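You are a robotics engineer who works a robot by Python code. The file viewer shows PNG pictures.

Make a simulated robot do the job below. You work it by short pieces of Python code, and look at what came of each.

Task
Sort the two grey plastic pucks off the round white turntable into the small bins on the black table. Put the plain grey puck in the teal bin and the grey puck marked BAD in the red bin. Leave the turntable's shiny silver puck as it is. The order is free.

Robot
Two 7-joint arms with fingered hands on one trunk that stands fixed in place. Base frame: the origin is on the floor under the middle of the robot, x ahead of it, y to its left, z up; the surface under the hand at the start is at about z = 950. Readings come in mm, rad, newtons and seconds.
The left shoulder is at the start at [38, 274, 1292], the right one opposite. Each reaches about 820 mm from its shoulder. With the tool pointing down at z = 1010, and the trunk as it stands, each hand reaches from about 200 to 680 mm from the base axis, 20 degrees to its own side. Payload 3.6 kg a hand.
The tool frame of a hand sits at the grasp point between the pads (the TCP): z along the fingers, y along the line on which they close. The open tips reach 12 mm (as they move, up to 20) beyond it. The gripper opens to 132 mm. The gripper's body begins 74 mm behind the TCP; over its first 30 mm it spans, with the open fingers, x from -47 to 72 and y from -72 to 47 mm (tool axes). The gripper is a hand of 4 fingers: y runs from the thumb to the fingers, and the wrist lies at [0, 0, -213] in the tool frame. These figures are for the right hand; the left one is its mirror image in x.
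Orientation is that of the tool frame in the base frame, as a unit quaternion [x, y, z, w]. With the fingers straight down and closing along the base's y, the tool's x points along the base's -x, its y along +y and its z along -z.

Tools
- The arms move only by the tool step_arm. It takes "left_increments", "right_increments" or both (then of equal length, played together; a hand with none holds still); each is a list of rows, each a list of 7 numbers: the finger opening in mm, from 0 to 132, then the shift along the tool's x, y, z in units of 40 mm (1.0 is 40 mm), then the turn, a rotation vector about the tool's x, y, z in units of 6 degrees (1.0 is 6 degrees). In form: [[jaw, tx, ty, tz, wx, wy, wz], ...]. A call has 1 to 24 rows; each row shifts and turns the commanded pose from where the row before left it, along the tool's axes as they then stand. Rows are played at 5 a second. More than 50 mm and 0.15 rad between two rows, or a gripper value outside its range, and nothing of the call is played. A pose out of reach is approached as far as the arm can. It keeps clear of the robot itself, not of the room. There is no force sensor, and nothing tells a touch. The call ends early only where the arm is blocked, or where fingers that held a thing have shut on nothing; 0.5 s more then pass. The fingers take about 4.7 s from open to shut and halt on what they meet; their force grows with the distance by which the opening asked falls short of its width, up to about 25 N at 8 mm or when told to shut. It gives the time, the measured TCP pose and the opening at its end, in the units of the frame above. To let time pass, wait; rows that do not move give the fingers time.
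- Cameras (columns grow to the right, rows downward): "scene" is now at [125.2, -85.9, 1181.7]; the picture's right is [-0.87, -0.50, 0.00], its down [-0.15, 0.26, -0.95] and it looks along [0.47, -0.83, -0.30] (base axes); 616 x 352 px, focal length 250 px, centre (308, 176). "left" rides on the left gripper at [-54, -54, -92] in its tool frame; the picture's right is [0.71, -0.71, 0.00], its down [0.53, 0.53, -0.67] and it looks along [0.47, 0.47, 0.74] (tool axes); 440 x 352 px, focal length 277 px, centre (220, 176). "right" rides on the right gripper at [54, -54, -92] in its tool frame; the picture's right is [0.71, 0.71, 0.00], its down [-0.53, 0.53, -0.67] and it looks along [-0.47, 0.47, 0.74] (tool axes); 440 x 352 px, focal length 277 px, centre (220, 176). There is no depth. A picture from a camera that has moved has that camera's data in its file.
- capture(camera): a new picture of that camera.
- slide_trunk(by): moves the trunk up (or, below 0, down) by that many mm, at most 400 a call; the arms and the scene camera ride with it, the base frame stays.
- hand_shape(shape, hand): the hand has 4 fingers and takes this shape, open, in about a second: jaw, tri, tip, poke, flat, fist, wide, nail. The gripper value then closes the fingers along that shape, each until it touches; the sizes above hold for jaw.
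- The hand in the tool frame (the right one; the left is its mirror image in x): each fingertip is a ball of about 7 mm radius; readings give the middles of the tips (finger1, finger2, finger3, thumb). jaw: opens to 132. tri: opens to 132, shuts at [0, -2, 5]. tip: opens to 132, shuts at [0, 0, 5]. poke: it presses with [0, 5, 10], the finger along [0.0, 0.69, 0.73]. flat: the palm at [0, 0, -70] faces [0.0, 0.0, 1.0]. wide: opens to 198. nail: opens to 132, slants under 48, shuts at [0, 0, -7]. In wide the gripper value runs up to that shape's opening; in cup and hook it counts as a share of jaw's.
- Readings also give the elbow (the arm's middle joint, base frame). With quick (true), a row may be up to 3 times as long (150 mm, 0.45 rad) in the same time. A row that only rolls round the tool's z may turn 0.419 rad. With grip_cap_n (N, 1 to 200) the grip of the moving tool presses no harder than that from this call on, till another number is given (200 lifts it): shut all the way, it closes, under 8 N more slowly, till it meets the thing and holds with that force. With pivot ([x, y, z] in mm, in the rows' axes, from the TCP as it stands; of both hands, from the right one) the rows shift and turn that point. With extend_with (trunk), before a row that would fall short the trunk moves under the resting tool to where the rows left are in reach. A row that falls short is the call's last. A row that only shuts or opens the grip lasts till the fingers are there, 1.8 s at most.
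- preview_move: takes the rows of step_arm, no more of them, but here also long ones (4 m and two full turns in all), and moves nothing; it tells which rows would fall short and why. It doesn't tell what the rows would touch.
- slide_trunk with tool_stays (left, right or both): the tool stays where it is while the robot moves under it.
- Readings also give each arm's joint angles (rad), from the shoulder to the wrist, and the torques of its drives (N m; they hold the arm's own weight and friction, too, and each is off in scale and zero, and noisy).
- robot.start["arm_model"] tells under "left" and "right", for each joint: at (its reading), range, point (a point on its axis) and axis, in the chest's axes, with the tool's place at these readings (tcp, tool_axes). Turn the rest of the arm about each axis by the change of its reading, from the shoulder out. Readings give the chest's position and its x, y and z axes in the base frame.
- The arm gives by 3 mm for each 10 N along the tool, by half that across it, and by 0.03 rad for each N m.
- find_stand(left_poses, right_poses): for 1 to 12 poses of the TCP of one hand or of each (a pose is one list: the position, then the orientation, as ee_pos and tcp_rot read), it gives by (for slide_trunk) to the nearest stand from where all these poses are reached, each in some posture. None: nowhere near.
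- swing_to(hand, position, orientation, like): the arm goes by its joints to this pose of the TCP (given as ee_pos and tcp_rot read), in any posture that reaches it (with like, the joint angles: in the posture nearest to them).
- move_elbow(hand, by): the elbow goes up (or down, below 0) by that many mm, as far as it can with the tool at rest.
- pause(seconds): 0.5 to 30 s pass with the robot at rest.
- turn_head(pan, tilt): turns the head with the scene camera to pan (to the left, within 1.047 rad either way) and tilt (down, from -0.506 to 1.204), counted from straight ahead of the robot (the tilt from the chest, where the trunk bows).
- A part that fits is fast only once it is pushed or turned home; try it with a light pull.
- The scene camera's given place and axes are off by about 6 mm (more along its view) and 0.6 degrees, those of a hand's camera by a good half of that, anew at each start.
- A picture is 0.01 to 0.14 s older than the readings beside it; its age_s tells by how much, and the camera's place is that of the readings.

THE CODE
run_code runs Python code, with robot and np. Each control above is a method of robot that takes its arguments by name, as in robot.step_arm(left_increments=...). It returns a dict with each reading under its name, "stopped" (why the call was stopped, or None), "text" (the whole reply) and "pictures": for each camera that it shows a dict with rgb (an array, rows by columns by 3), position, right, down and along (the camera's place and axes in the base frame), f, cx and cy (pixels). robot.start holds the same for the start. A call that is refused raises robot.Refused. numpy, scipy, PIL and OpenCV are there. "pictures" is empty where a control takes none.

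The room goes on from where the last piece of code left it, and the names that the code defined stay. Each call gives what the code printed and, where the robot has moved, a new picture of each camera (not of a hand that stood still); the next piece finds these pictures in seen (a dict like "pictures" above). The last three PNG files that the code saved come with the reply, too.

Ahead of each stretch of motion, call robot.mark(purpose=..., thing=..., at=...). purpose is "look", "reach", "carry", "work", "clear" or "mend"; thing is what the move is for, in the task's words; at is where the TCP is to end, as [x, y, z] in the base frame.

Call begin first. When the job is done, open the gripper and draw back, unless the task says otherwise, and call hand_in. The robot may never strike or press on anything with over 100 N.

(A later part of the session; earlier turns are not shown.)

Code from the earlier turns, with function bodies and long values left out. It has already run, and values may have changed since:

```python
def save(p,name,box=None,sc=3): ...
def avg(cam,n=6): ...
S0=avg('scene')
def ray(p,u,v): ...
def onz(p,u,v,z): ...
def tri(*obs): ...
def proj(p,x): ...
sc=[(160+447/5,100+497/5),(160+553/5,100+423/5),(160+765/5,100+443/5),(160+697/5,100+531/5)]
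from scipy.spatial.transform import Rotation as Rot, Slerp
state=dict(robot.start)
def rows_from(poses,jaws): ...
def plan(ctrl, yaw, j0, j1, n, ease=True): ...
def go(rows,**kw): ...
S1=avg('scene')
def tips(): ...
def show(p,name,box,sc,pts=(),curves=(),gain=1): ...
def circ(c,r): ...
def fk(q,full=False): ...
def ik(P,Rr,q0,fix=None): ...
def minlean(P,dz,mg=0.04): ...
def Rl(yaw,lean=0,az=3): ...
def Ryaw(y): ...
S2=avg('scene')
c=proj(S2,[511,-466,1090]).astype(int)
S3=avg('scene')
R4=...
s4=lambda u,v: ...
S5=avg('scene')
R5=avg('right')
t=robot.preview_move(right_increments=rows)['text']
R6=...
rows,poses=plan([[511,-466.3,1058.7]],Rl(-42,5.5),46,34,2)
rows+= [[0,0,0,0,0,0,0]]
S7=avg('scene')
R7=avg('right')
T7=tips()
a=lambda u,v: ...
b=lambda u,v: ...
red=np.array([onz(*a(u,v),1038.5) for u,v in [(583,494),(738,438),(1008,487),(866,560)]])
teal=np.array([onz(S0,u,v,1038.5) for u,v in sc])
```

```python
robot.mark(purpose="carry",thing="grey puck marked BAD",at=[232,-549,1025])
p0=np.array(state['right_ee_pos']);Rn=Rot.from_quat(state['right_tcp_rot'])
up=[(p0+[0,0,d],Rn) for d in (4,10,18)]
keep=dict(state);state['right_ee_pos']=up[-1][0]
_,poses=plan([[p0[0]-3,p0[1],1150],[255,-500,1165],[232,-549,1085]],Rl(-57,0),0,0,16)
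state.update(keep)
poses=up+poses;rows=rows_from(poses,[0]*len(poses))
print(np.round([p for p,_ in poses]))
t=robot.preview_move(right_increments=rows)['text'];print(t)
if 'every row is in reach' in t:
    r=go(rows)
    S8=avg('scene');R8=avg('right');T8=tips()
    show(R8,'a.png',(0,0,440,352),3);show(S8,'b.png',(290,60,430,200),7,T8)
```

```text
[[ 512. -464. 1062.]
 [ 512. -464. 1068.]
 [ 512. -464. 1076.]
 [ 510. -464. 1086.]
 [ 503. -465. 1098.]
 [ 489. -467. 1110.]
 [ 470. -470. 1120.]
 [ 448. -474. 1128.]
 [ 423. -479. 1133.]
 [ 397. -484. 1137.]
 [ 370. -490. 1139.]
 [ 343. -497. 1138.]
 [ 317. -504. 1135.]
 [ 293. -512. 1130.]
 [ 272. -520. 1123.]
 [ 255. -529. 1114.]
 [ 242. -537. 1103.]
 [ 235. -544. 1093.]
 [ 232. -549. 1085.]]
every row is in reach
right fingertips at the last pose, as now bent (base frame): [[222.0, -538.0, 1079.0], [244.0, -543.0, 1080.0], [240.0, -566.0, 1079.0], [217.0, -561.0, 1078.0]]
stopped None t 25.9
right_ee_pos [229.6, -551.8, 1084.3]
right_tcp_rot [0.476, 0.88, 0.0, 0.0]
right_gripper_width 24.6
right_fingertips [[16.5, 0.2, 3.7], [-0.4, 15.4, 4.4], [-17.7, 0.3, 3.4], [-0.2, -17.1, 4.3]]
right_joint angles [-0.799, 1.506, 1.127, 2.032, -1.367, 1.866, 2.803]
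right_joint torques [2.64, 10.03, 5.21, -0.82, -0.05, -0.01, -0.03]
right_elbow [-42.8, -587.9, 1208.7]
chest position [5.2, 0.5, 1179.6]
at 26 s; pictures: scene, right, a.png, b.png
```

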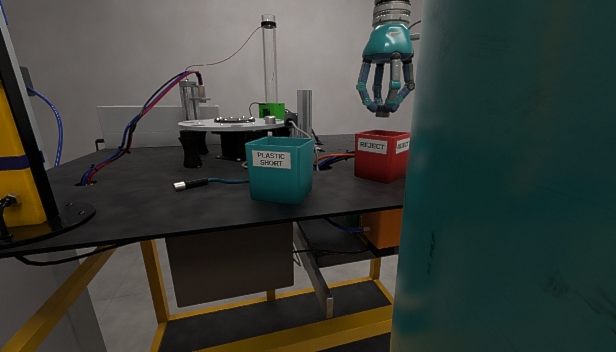

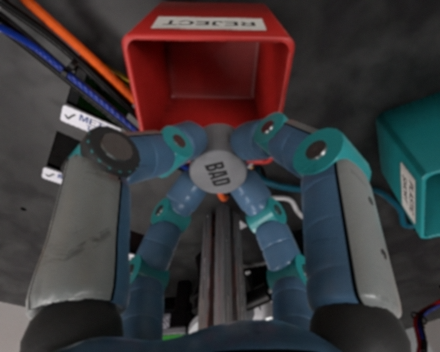

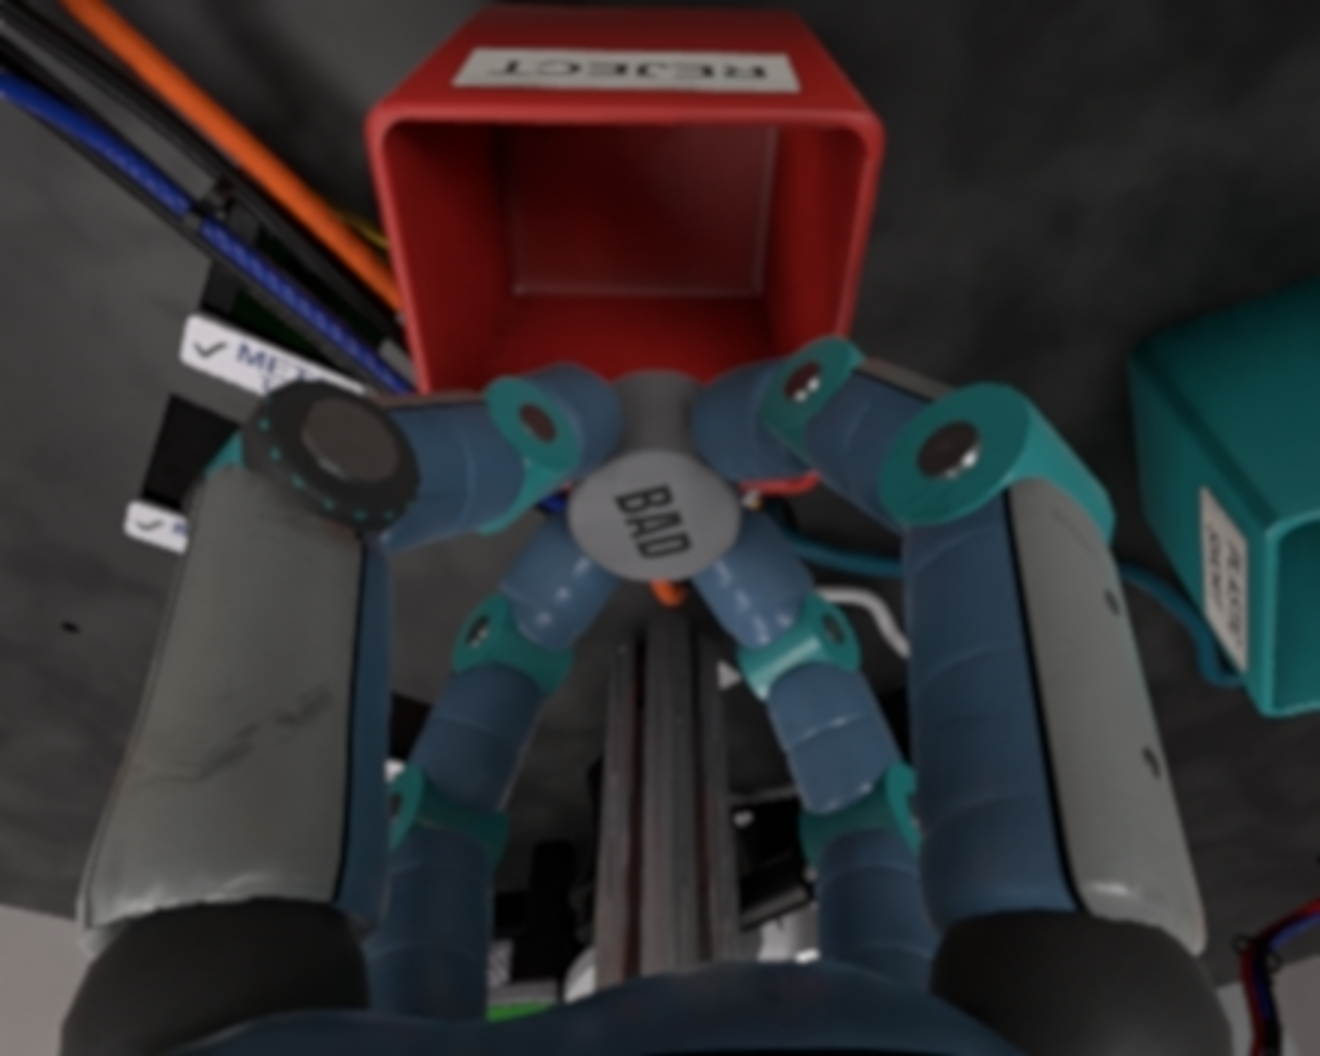

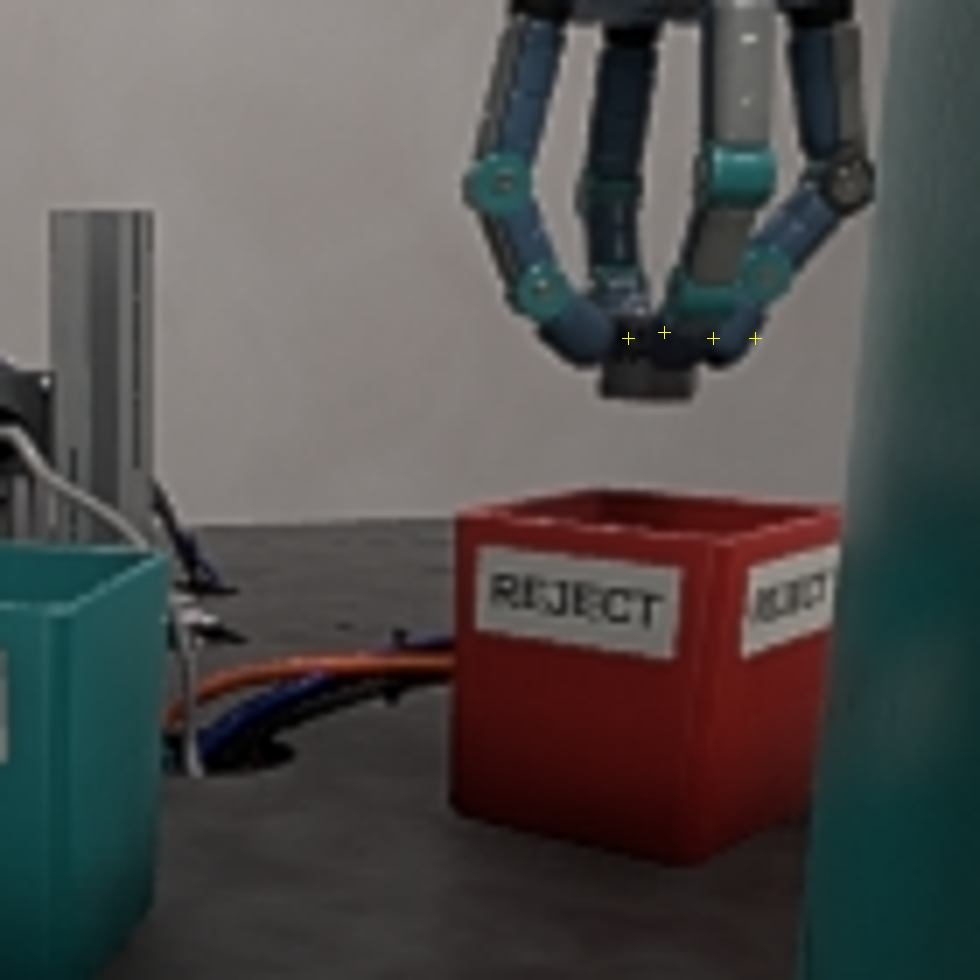

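```python
print(r['text'])
rr=robot.capture(camera='right');print(rr['text'],list(rr.keys()))
def tcp_from_cam(p):
    Rc=lambda p:np.array([p['right'],p['down'],p['along']]).T
    R00=Rot.from_quat(robot.start['right_tcp_rot']).as_matrix();p00=robot.start['pictures']['right']
    X=R00.T@Rc(p00);off=R00.T@(p00['position']-np.array(robot.start['right_ee_pos']))
    Rt=Rc(p)@X.T;return (p['position']-Rt@off).round(1),Rot.from_matrix(Rt).as_quat().round(3)
print(tcp_from_cam(R8),tcp_from_cam(rr['pictures']['right']),tcp_from_cam(R7),tcp_from_cam(R6),tcp_from_cam(R4))
print(S8['position'],S8['along'],S7['position'],S7['along'])
for z in (1034,1036,1038,1040):
    inner=np.array([onz(R8,u/3,v/3,z) for u,v in [(379,120),(870,127),(808,484),(445,477)]])
    print(z,inner.mean(0).round(1),np.linalg.norm(inner-np.roll(inner,1,0),axis=1).round(1),np.degrees(np.arctan2(*(inner[1]-inner[0])[[1,0]])))
s8=lambda u,v:(S8,290+u/7,60+v/7)
print(tri(s8(718,541),(R8,873/3,122/3)),tri(s8(459,514),(R8,808/3,484/3)))
```

```text
clock: 25.9
left_ee_pos: [420.0, -7.2, 1198.4]
left_tcp_rot: [-0.001, 1.0, 0.0, 0.0]
left_gripper_width: 131.9
left_shape: jaw
left_fingertips: [[-73.0, -0.2, 5.6], [0.8, 73.7, 4.6], [73.8, 1.1, 5.5], [0.4, -73.4, 5.2]]
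left_joint angles: [2.004, 0.469, -1.208, 1.302, -1.166, 1.78, -0.243]
left_joint torques: [10.48, 8.03, 4.57, -1.45, -0.06, 0.06, 0.07]
left_elbow: [328.6, 257.4, 1342.6]
right_ee_pos: [229.6, -551.8, 1084.3]
right_tcp_rot: [0.476, 0.88, 0.0, 0.0]
right_gripper_width: 24.6
right_shape: jaw
right_fingertips: [[16.5, 0.2, 3.7], [-0.4, 15.4, 4.4], [-17.7, 0.3, 3.4], [-0.2, -17.1, 4.3]]
right_joint angles: [-0.799, 1.506, 1.127, 2.032, -1.367, 1.866, 2.803]
right_joint torques: [2.64, 10.03, 5.21, -0.82, -0.05, -0.01, -0.03]
right_elbow: [-42.8, -587.9, 1208.7]
right joints allow a turn about the tool's z of: [0.175, -5.76]
trunk travel left (down, up): [-455.0, 220.0]
chest position: [5.2, 0.5, 1179.6]
chest axes: [[0.9998, 0.0, -0.0201], [0.0, 1.0, 0.0001], [0.0201, -0.0001, 0.9998]]
head pan, tilt: [-1.051, 0.3]
taken ['stopped', 'text', 'taken', 'pictures']
(array([ 231.9, -551.2, 1085.2]), array([0.476, 0.88 , 0.   , 0.002])) (array([ 231.9, -551.2, 1085.2]), array([0.476, 0.88 , 0.   , 0.002])) (array([ 512.1, -464.3, 1059.5]), array([0.36 , 0.932, 0.018, 0.041])) (array([ 511.5, -464.6, 1065.9]), array([0.36 , 0.932, 0.018, 0.047])) (array([ 335.2, -380.3, 1076.4]), array([0.269, 0.963, 0.003, 0.002]))
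[ 125.6  -85.9 1096.9] [ 0.4751 -0.8285 -0.2965] [ 125.9  -85.9 1096.1] [ 0.475  -0.8285 -0.2967]
1034 [ 230.2 -557.8 1034. ] [73.  78.8 73.9 79.7] 77.40603369085831
1036 [ 229.1 -557.5 1036. ] [72.  77.7 72.8 78.6] 77.40603369085831
1038 [ 228.1 -557.2 1038. ] [70.9 76.6 71.8 77.5] 77.40603369085834
1040 [ 227.  -556.9 1040. ] [69.9 75.5 70.8 76.4] 77.40603369085831
(array([ 205.9, -509.9, 1034.9]), [3.7, 3.7]) (array([ 277.1, -526.9, 1034.6]), [1.9, 1.9])
at 26 s; pictures: none, as the robot has not moved
```

```python
robot.mark(purpose="carry",thing="grey puck marked BAD",at=[228.3,-557,1025])
state['right_ee_pos']=list(tcp_from_cam(R8)[0])
rows,poses=plan([[228.3,-557,1070],[228.3,-557,1050],[228.3,-557,1025.5]],Rl(-57.3,0),0,0,6)
t=robot.preview_move(right_increments=rows)['text'];print(t)
if 'every row is in reach' in t:
    r=go(rows)
    if np.linalg.norm(np.array(state['right_ee_pos'])-[228.3,-557,1025.5])<5:
        robot.mark(purpose="clear",thing="grey puck marked BAD",at=[228.3,-557,1025.5])
        r=go([[30,0,0,0,0,0,0]])
    S9=avg('scene');R9=avg('right')
    show(R9,'a.png',(80,40,360,280),4,gain=1.5);show(S9,'b.png',(290,60,430,200),7)
```

```text
every row is in reach
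right fingertips at the last pose, as now bent (base frame): [[219.0, -544.0, 1020.0], [241.0, -548.0, 1020.0], [237.0, -571.0, 1020.0], [213.0, -566.0, 1020.0]]
stopped None t 27.4
right_ee_pos [226.2, -557.3, 1024.9]
right_tcp_rot [0.479, 0.878, 0.003, 0.001]
right_gripper_width 24.6
right_fingertips [[16.5, 0.2, 3.7], [-0.4, 15.4, 4.4], [-17.7, 0.3, 3.4], [-0.2, -17.1, 4.3]]
right_joint angles [-0.82, 1.436, 0.976, 2.079, -1.48, 1.721, 2.773]
right_joint torques [0.79, 9.54, 6.0, -0.14, -0.03, 0.01, -0.05]
right_elbow [-58.8, -587.4, 1190.6]
chest position [5.2, 0.5, 1179.6]
stopped None t 28.5
right_ee_pos [226.1, -557.2, 1025.4]
right_tcp_rot [0.479, 0.878, 0.003, 0.001]
right_gripper_width 28.6
right_fingertips [[19.1, -1.0, 4.6], [0.3, 19.6, 4.2], [-19.9, -0.3, 4.1], [-0.3, -19.9, 5.0]]
right_joint angles [-0.82, 1.436, 0.976, 2.079, -1.478, 1.723, 2.773]
right_joint torques [1.07, 10.6, 5.94, 0.02, -0.02, 0.01, -0.06]
right_elbow [-58.8, -587.4, 1190.6]
chest position [5.2, 0.5, 1179.7]
at 29 s; pictures: scene, right, a.png, b.png
```

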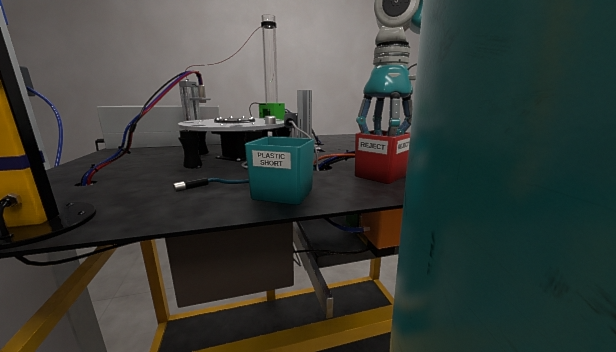

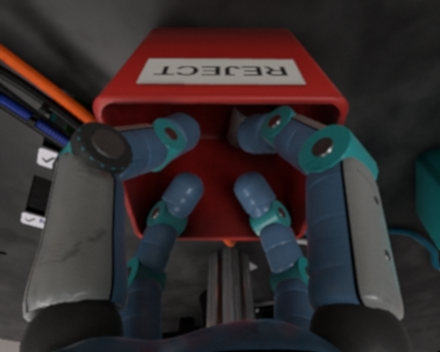

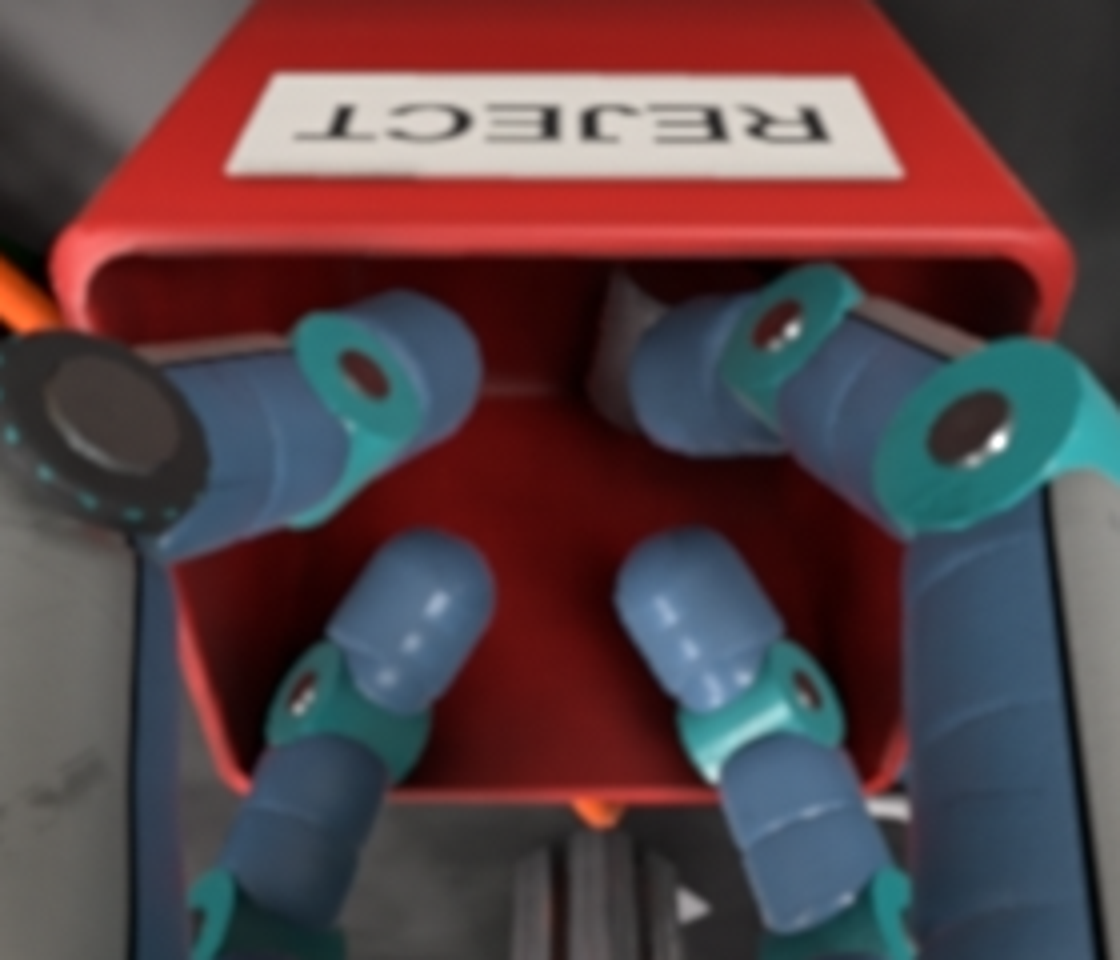

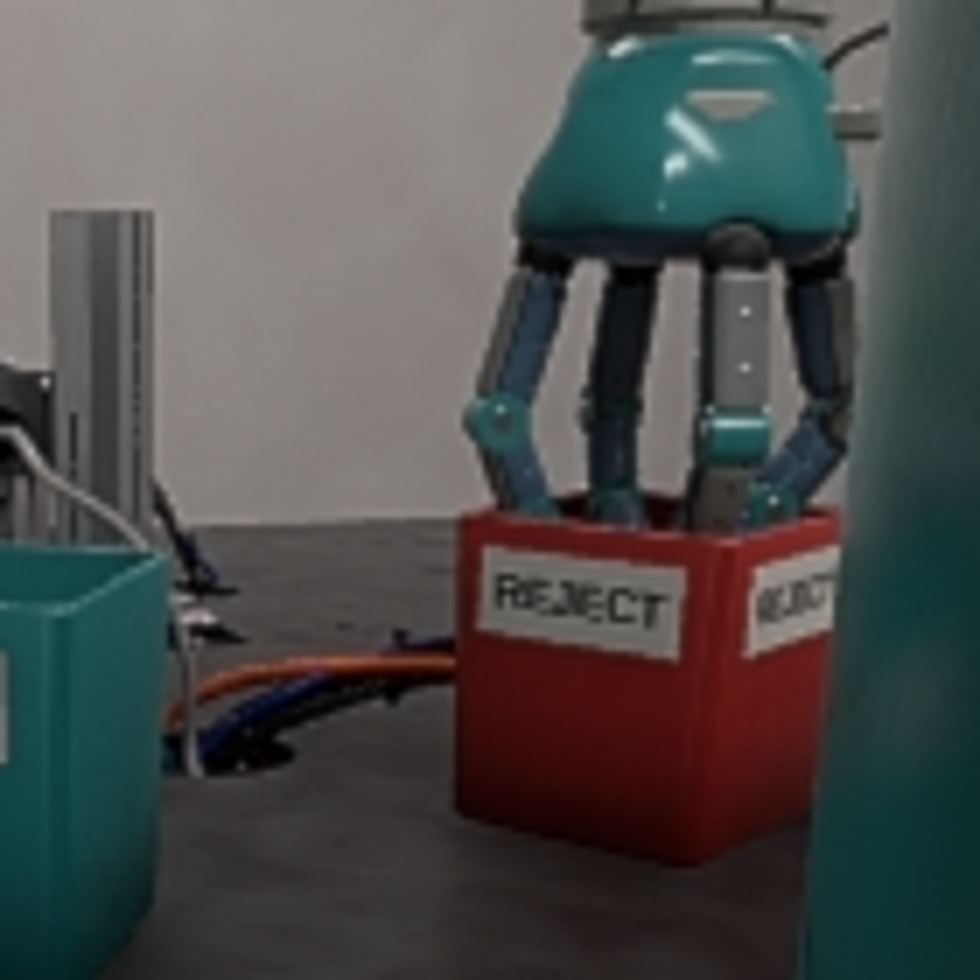

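```python
p0=np.array(state['right_ee_pos'])
robot.mark(purpose="clear",thing="grey puck marked BAD",at=[228,-545,1140])
rows,poses=plan([p0+[0,0,50],p0+[0,0,85],[228,-545,1140]],Rl(-57.3,0),30,30,12)
k=0
for row,(p,_) in zip(rows,poses):
    if p[2]>1052: k+=1
    row[0]=float(min(132,30+k*12))
rows[-1][0]=132.
print([(r_[0],round(p[2])) for r_,(p,_) in zip(rows,poses)])
t=robot.preview_move(right_increments=rows)['text'];print(t)
if 'every row is in reach' in t:
    r=go(rows)
    S10=avg('scene');R10=avg('right')
    show(R10,'a.png',(0,0,440,352),3,gain=1.3);show(S10,'b.png',(165,80,415,215),5);show(S2,'c.png',(165,80,415,215),5)
```

```text
[(30.0, 1030), (30.0, 1038), (30.0, 1047), (42.0, 1058), (54.0, 1071), (66.0, 1083), (78.0, 1096), (90.0, 1108), (102.0, 1119), (114.0, 1128), (126.0, 1135), (132.0, 1140)]
every row is in reach
right fingertips at the last pose, as now bent (base frame): [[218.0, -528.0, 1133.0], [247.0, -533.0, 1133.0], [241.0, -562.0, 1133.0], [212.0, -556.0, 1132.0]]
stopped None t 31.6
right_ee_pos [229.0, -544.1, 1138.5]
right_tcp_rot [0.478, 0.878, 0.0, 0.0]
right_gripper_width 129.5
right_fingertips [[72.5, -0.1, 4.9], [-0.8, 72.5, 5.9], [-73.4, -0.5, 5.4], [0.2, -72.8, 4.2]]
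right_joint angles [-0.73, 1.569, 1.232, 1.969, -1.278, 2.014, 2.857]
right_joint torques [3.11, 10.79, 5.32, -1.5, -0.02, 0.06, -0.08]
right_elbow [-26.5, -590.9, 1225.2]
chest position [5.2, 0.5, 1179.6]
at 32 s; pictures: scene, right, a.png, b.png, c.png
```

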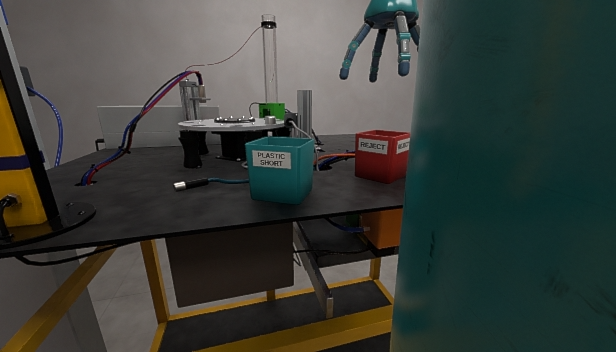

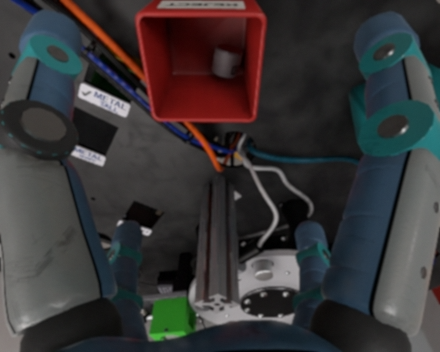

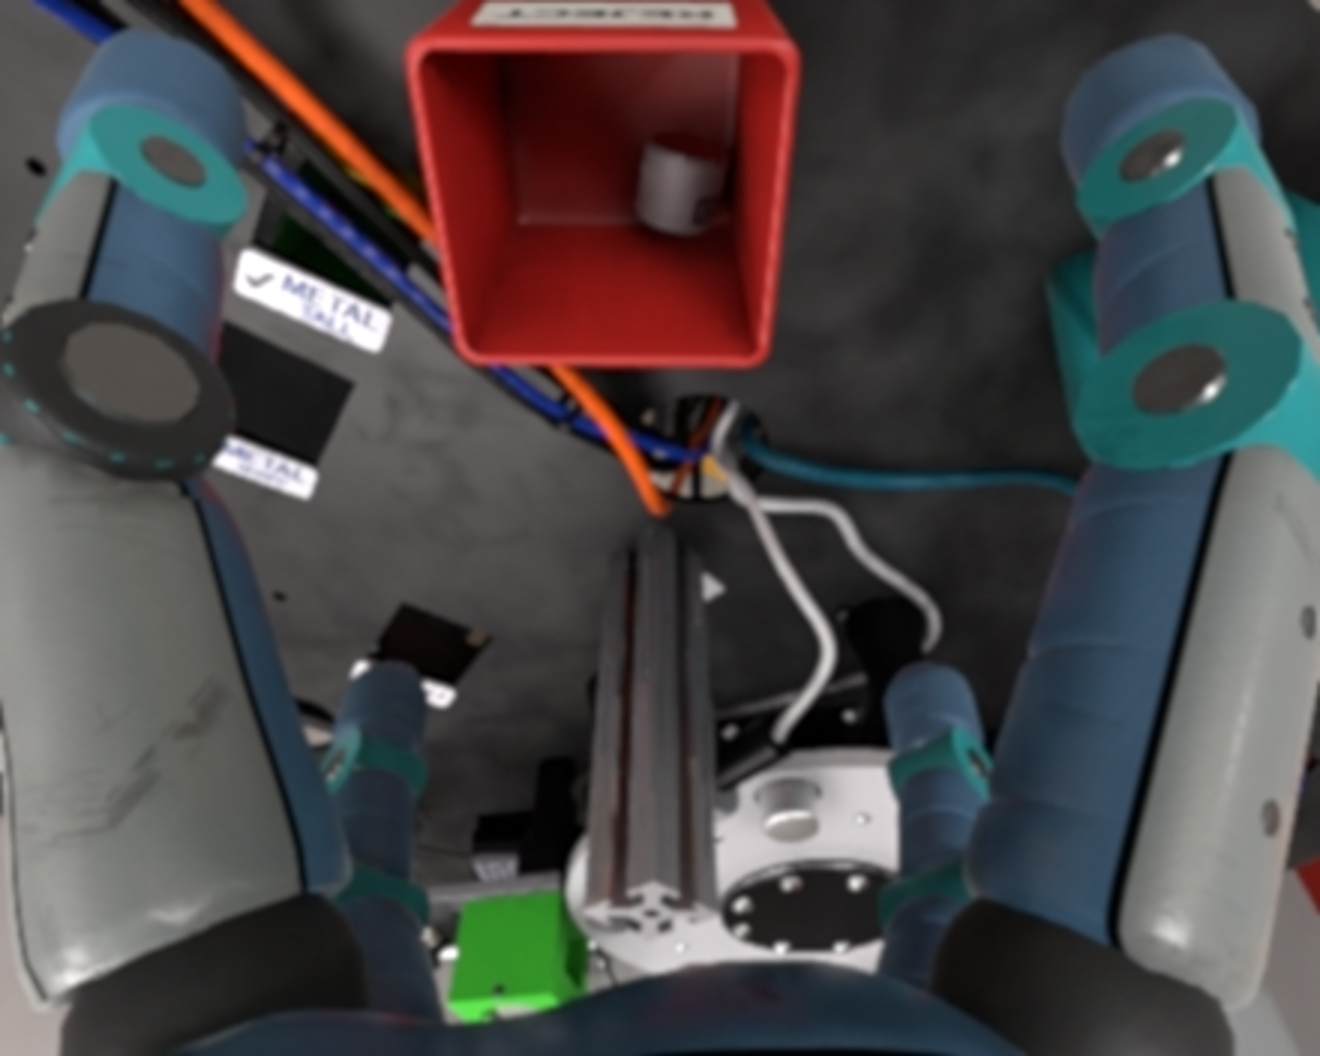

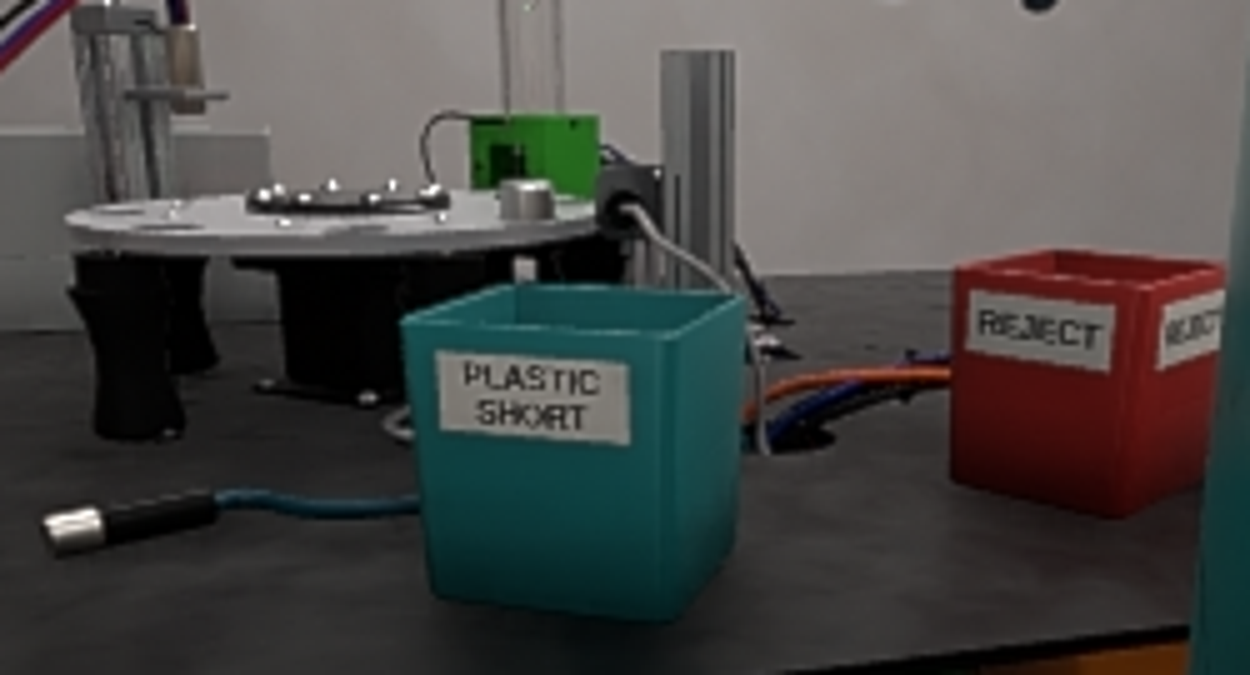

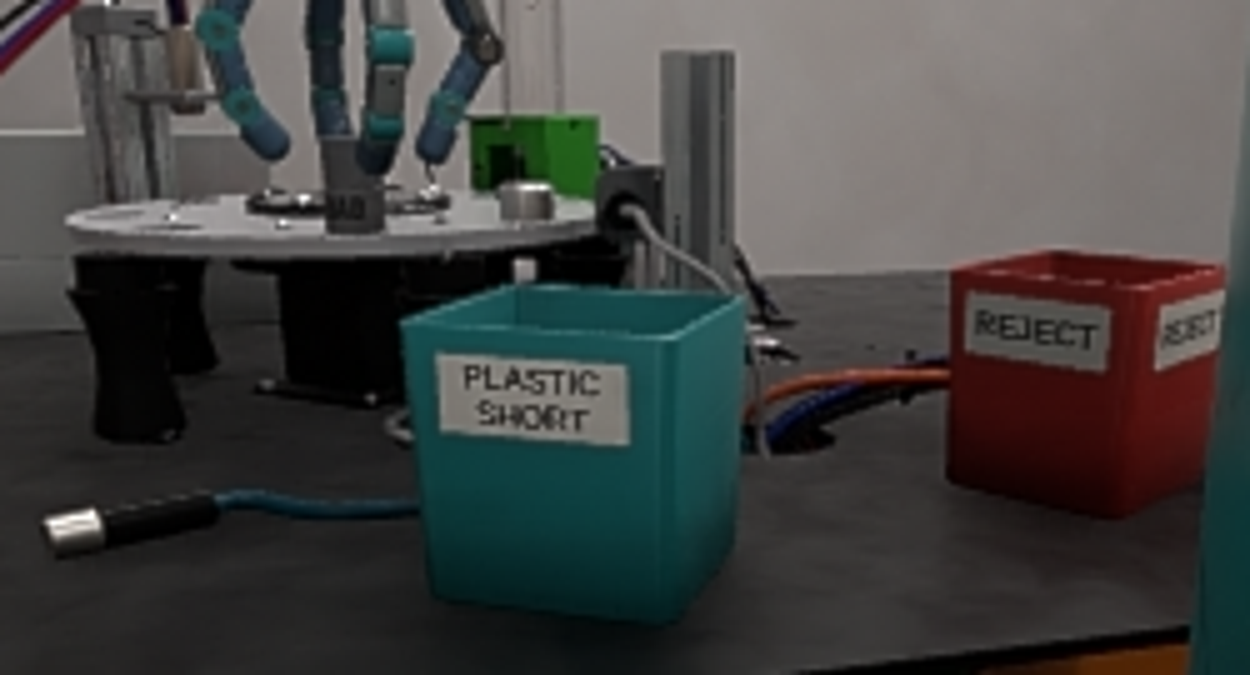

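Request:
hand_in()

```text
Handed in.
```

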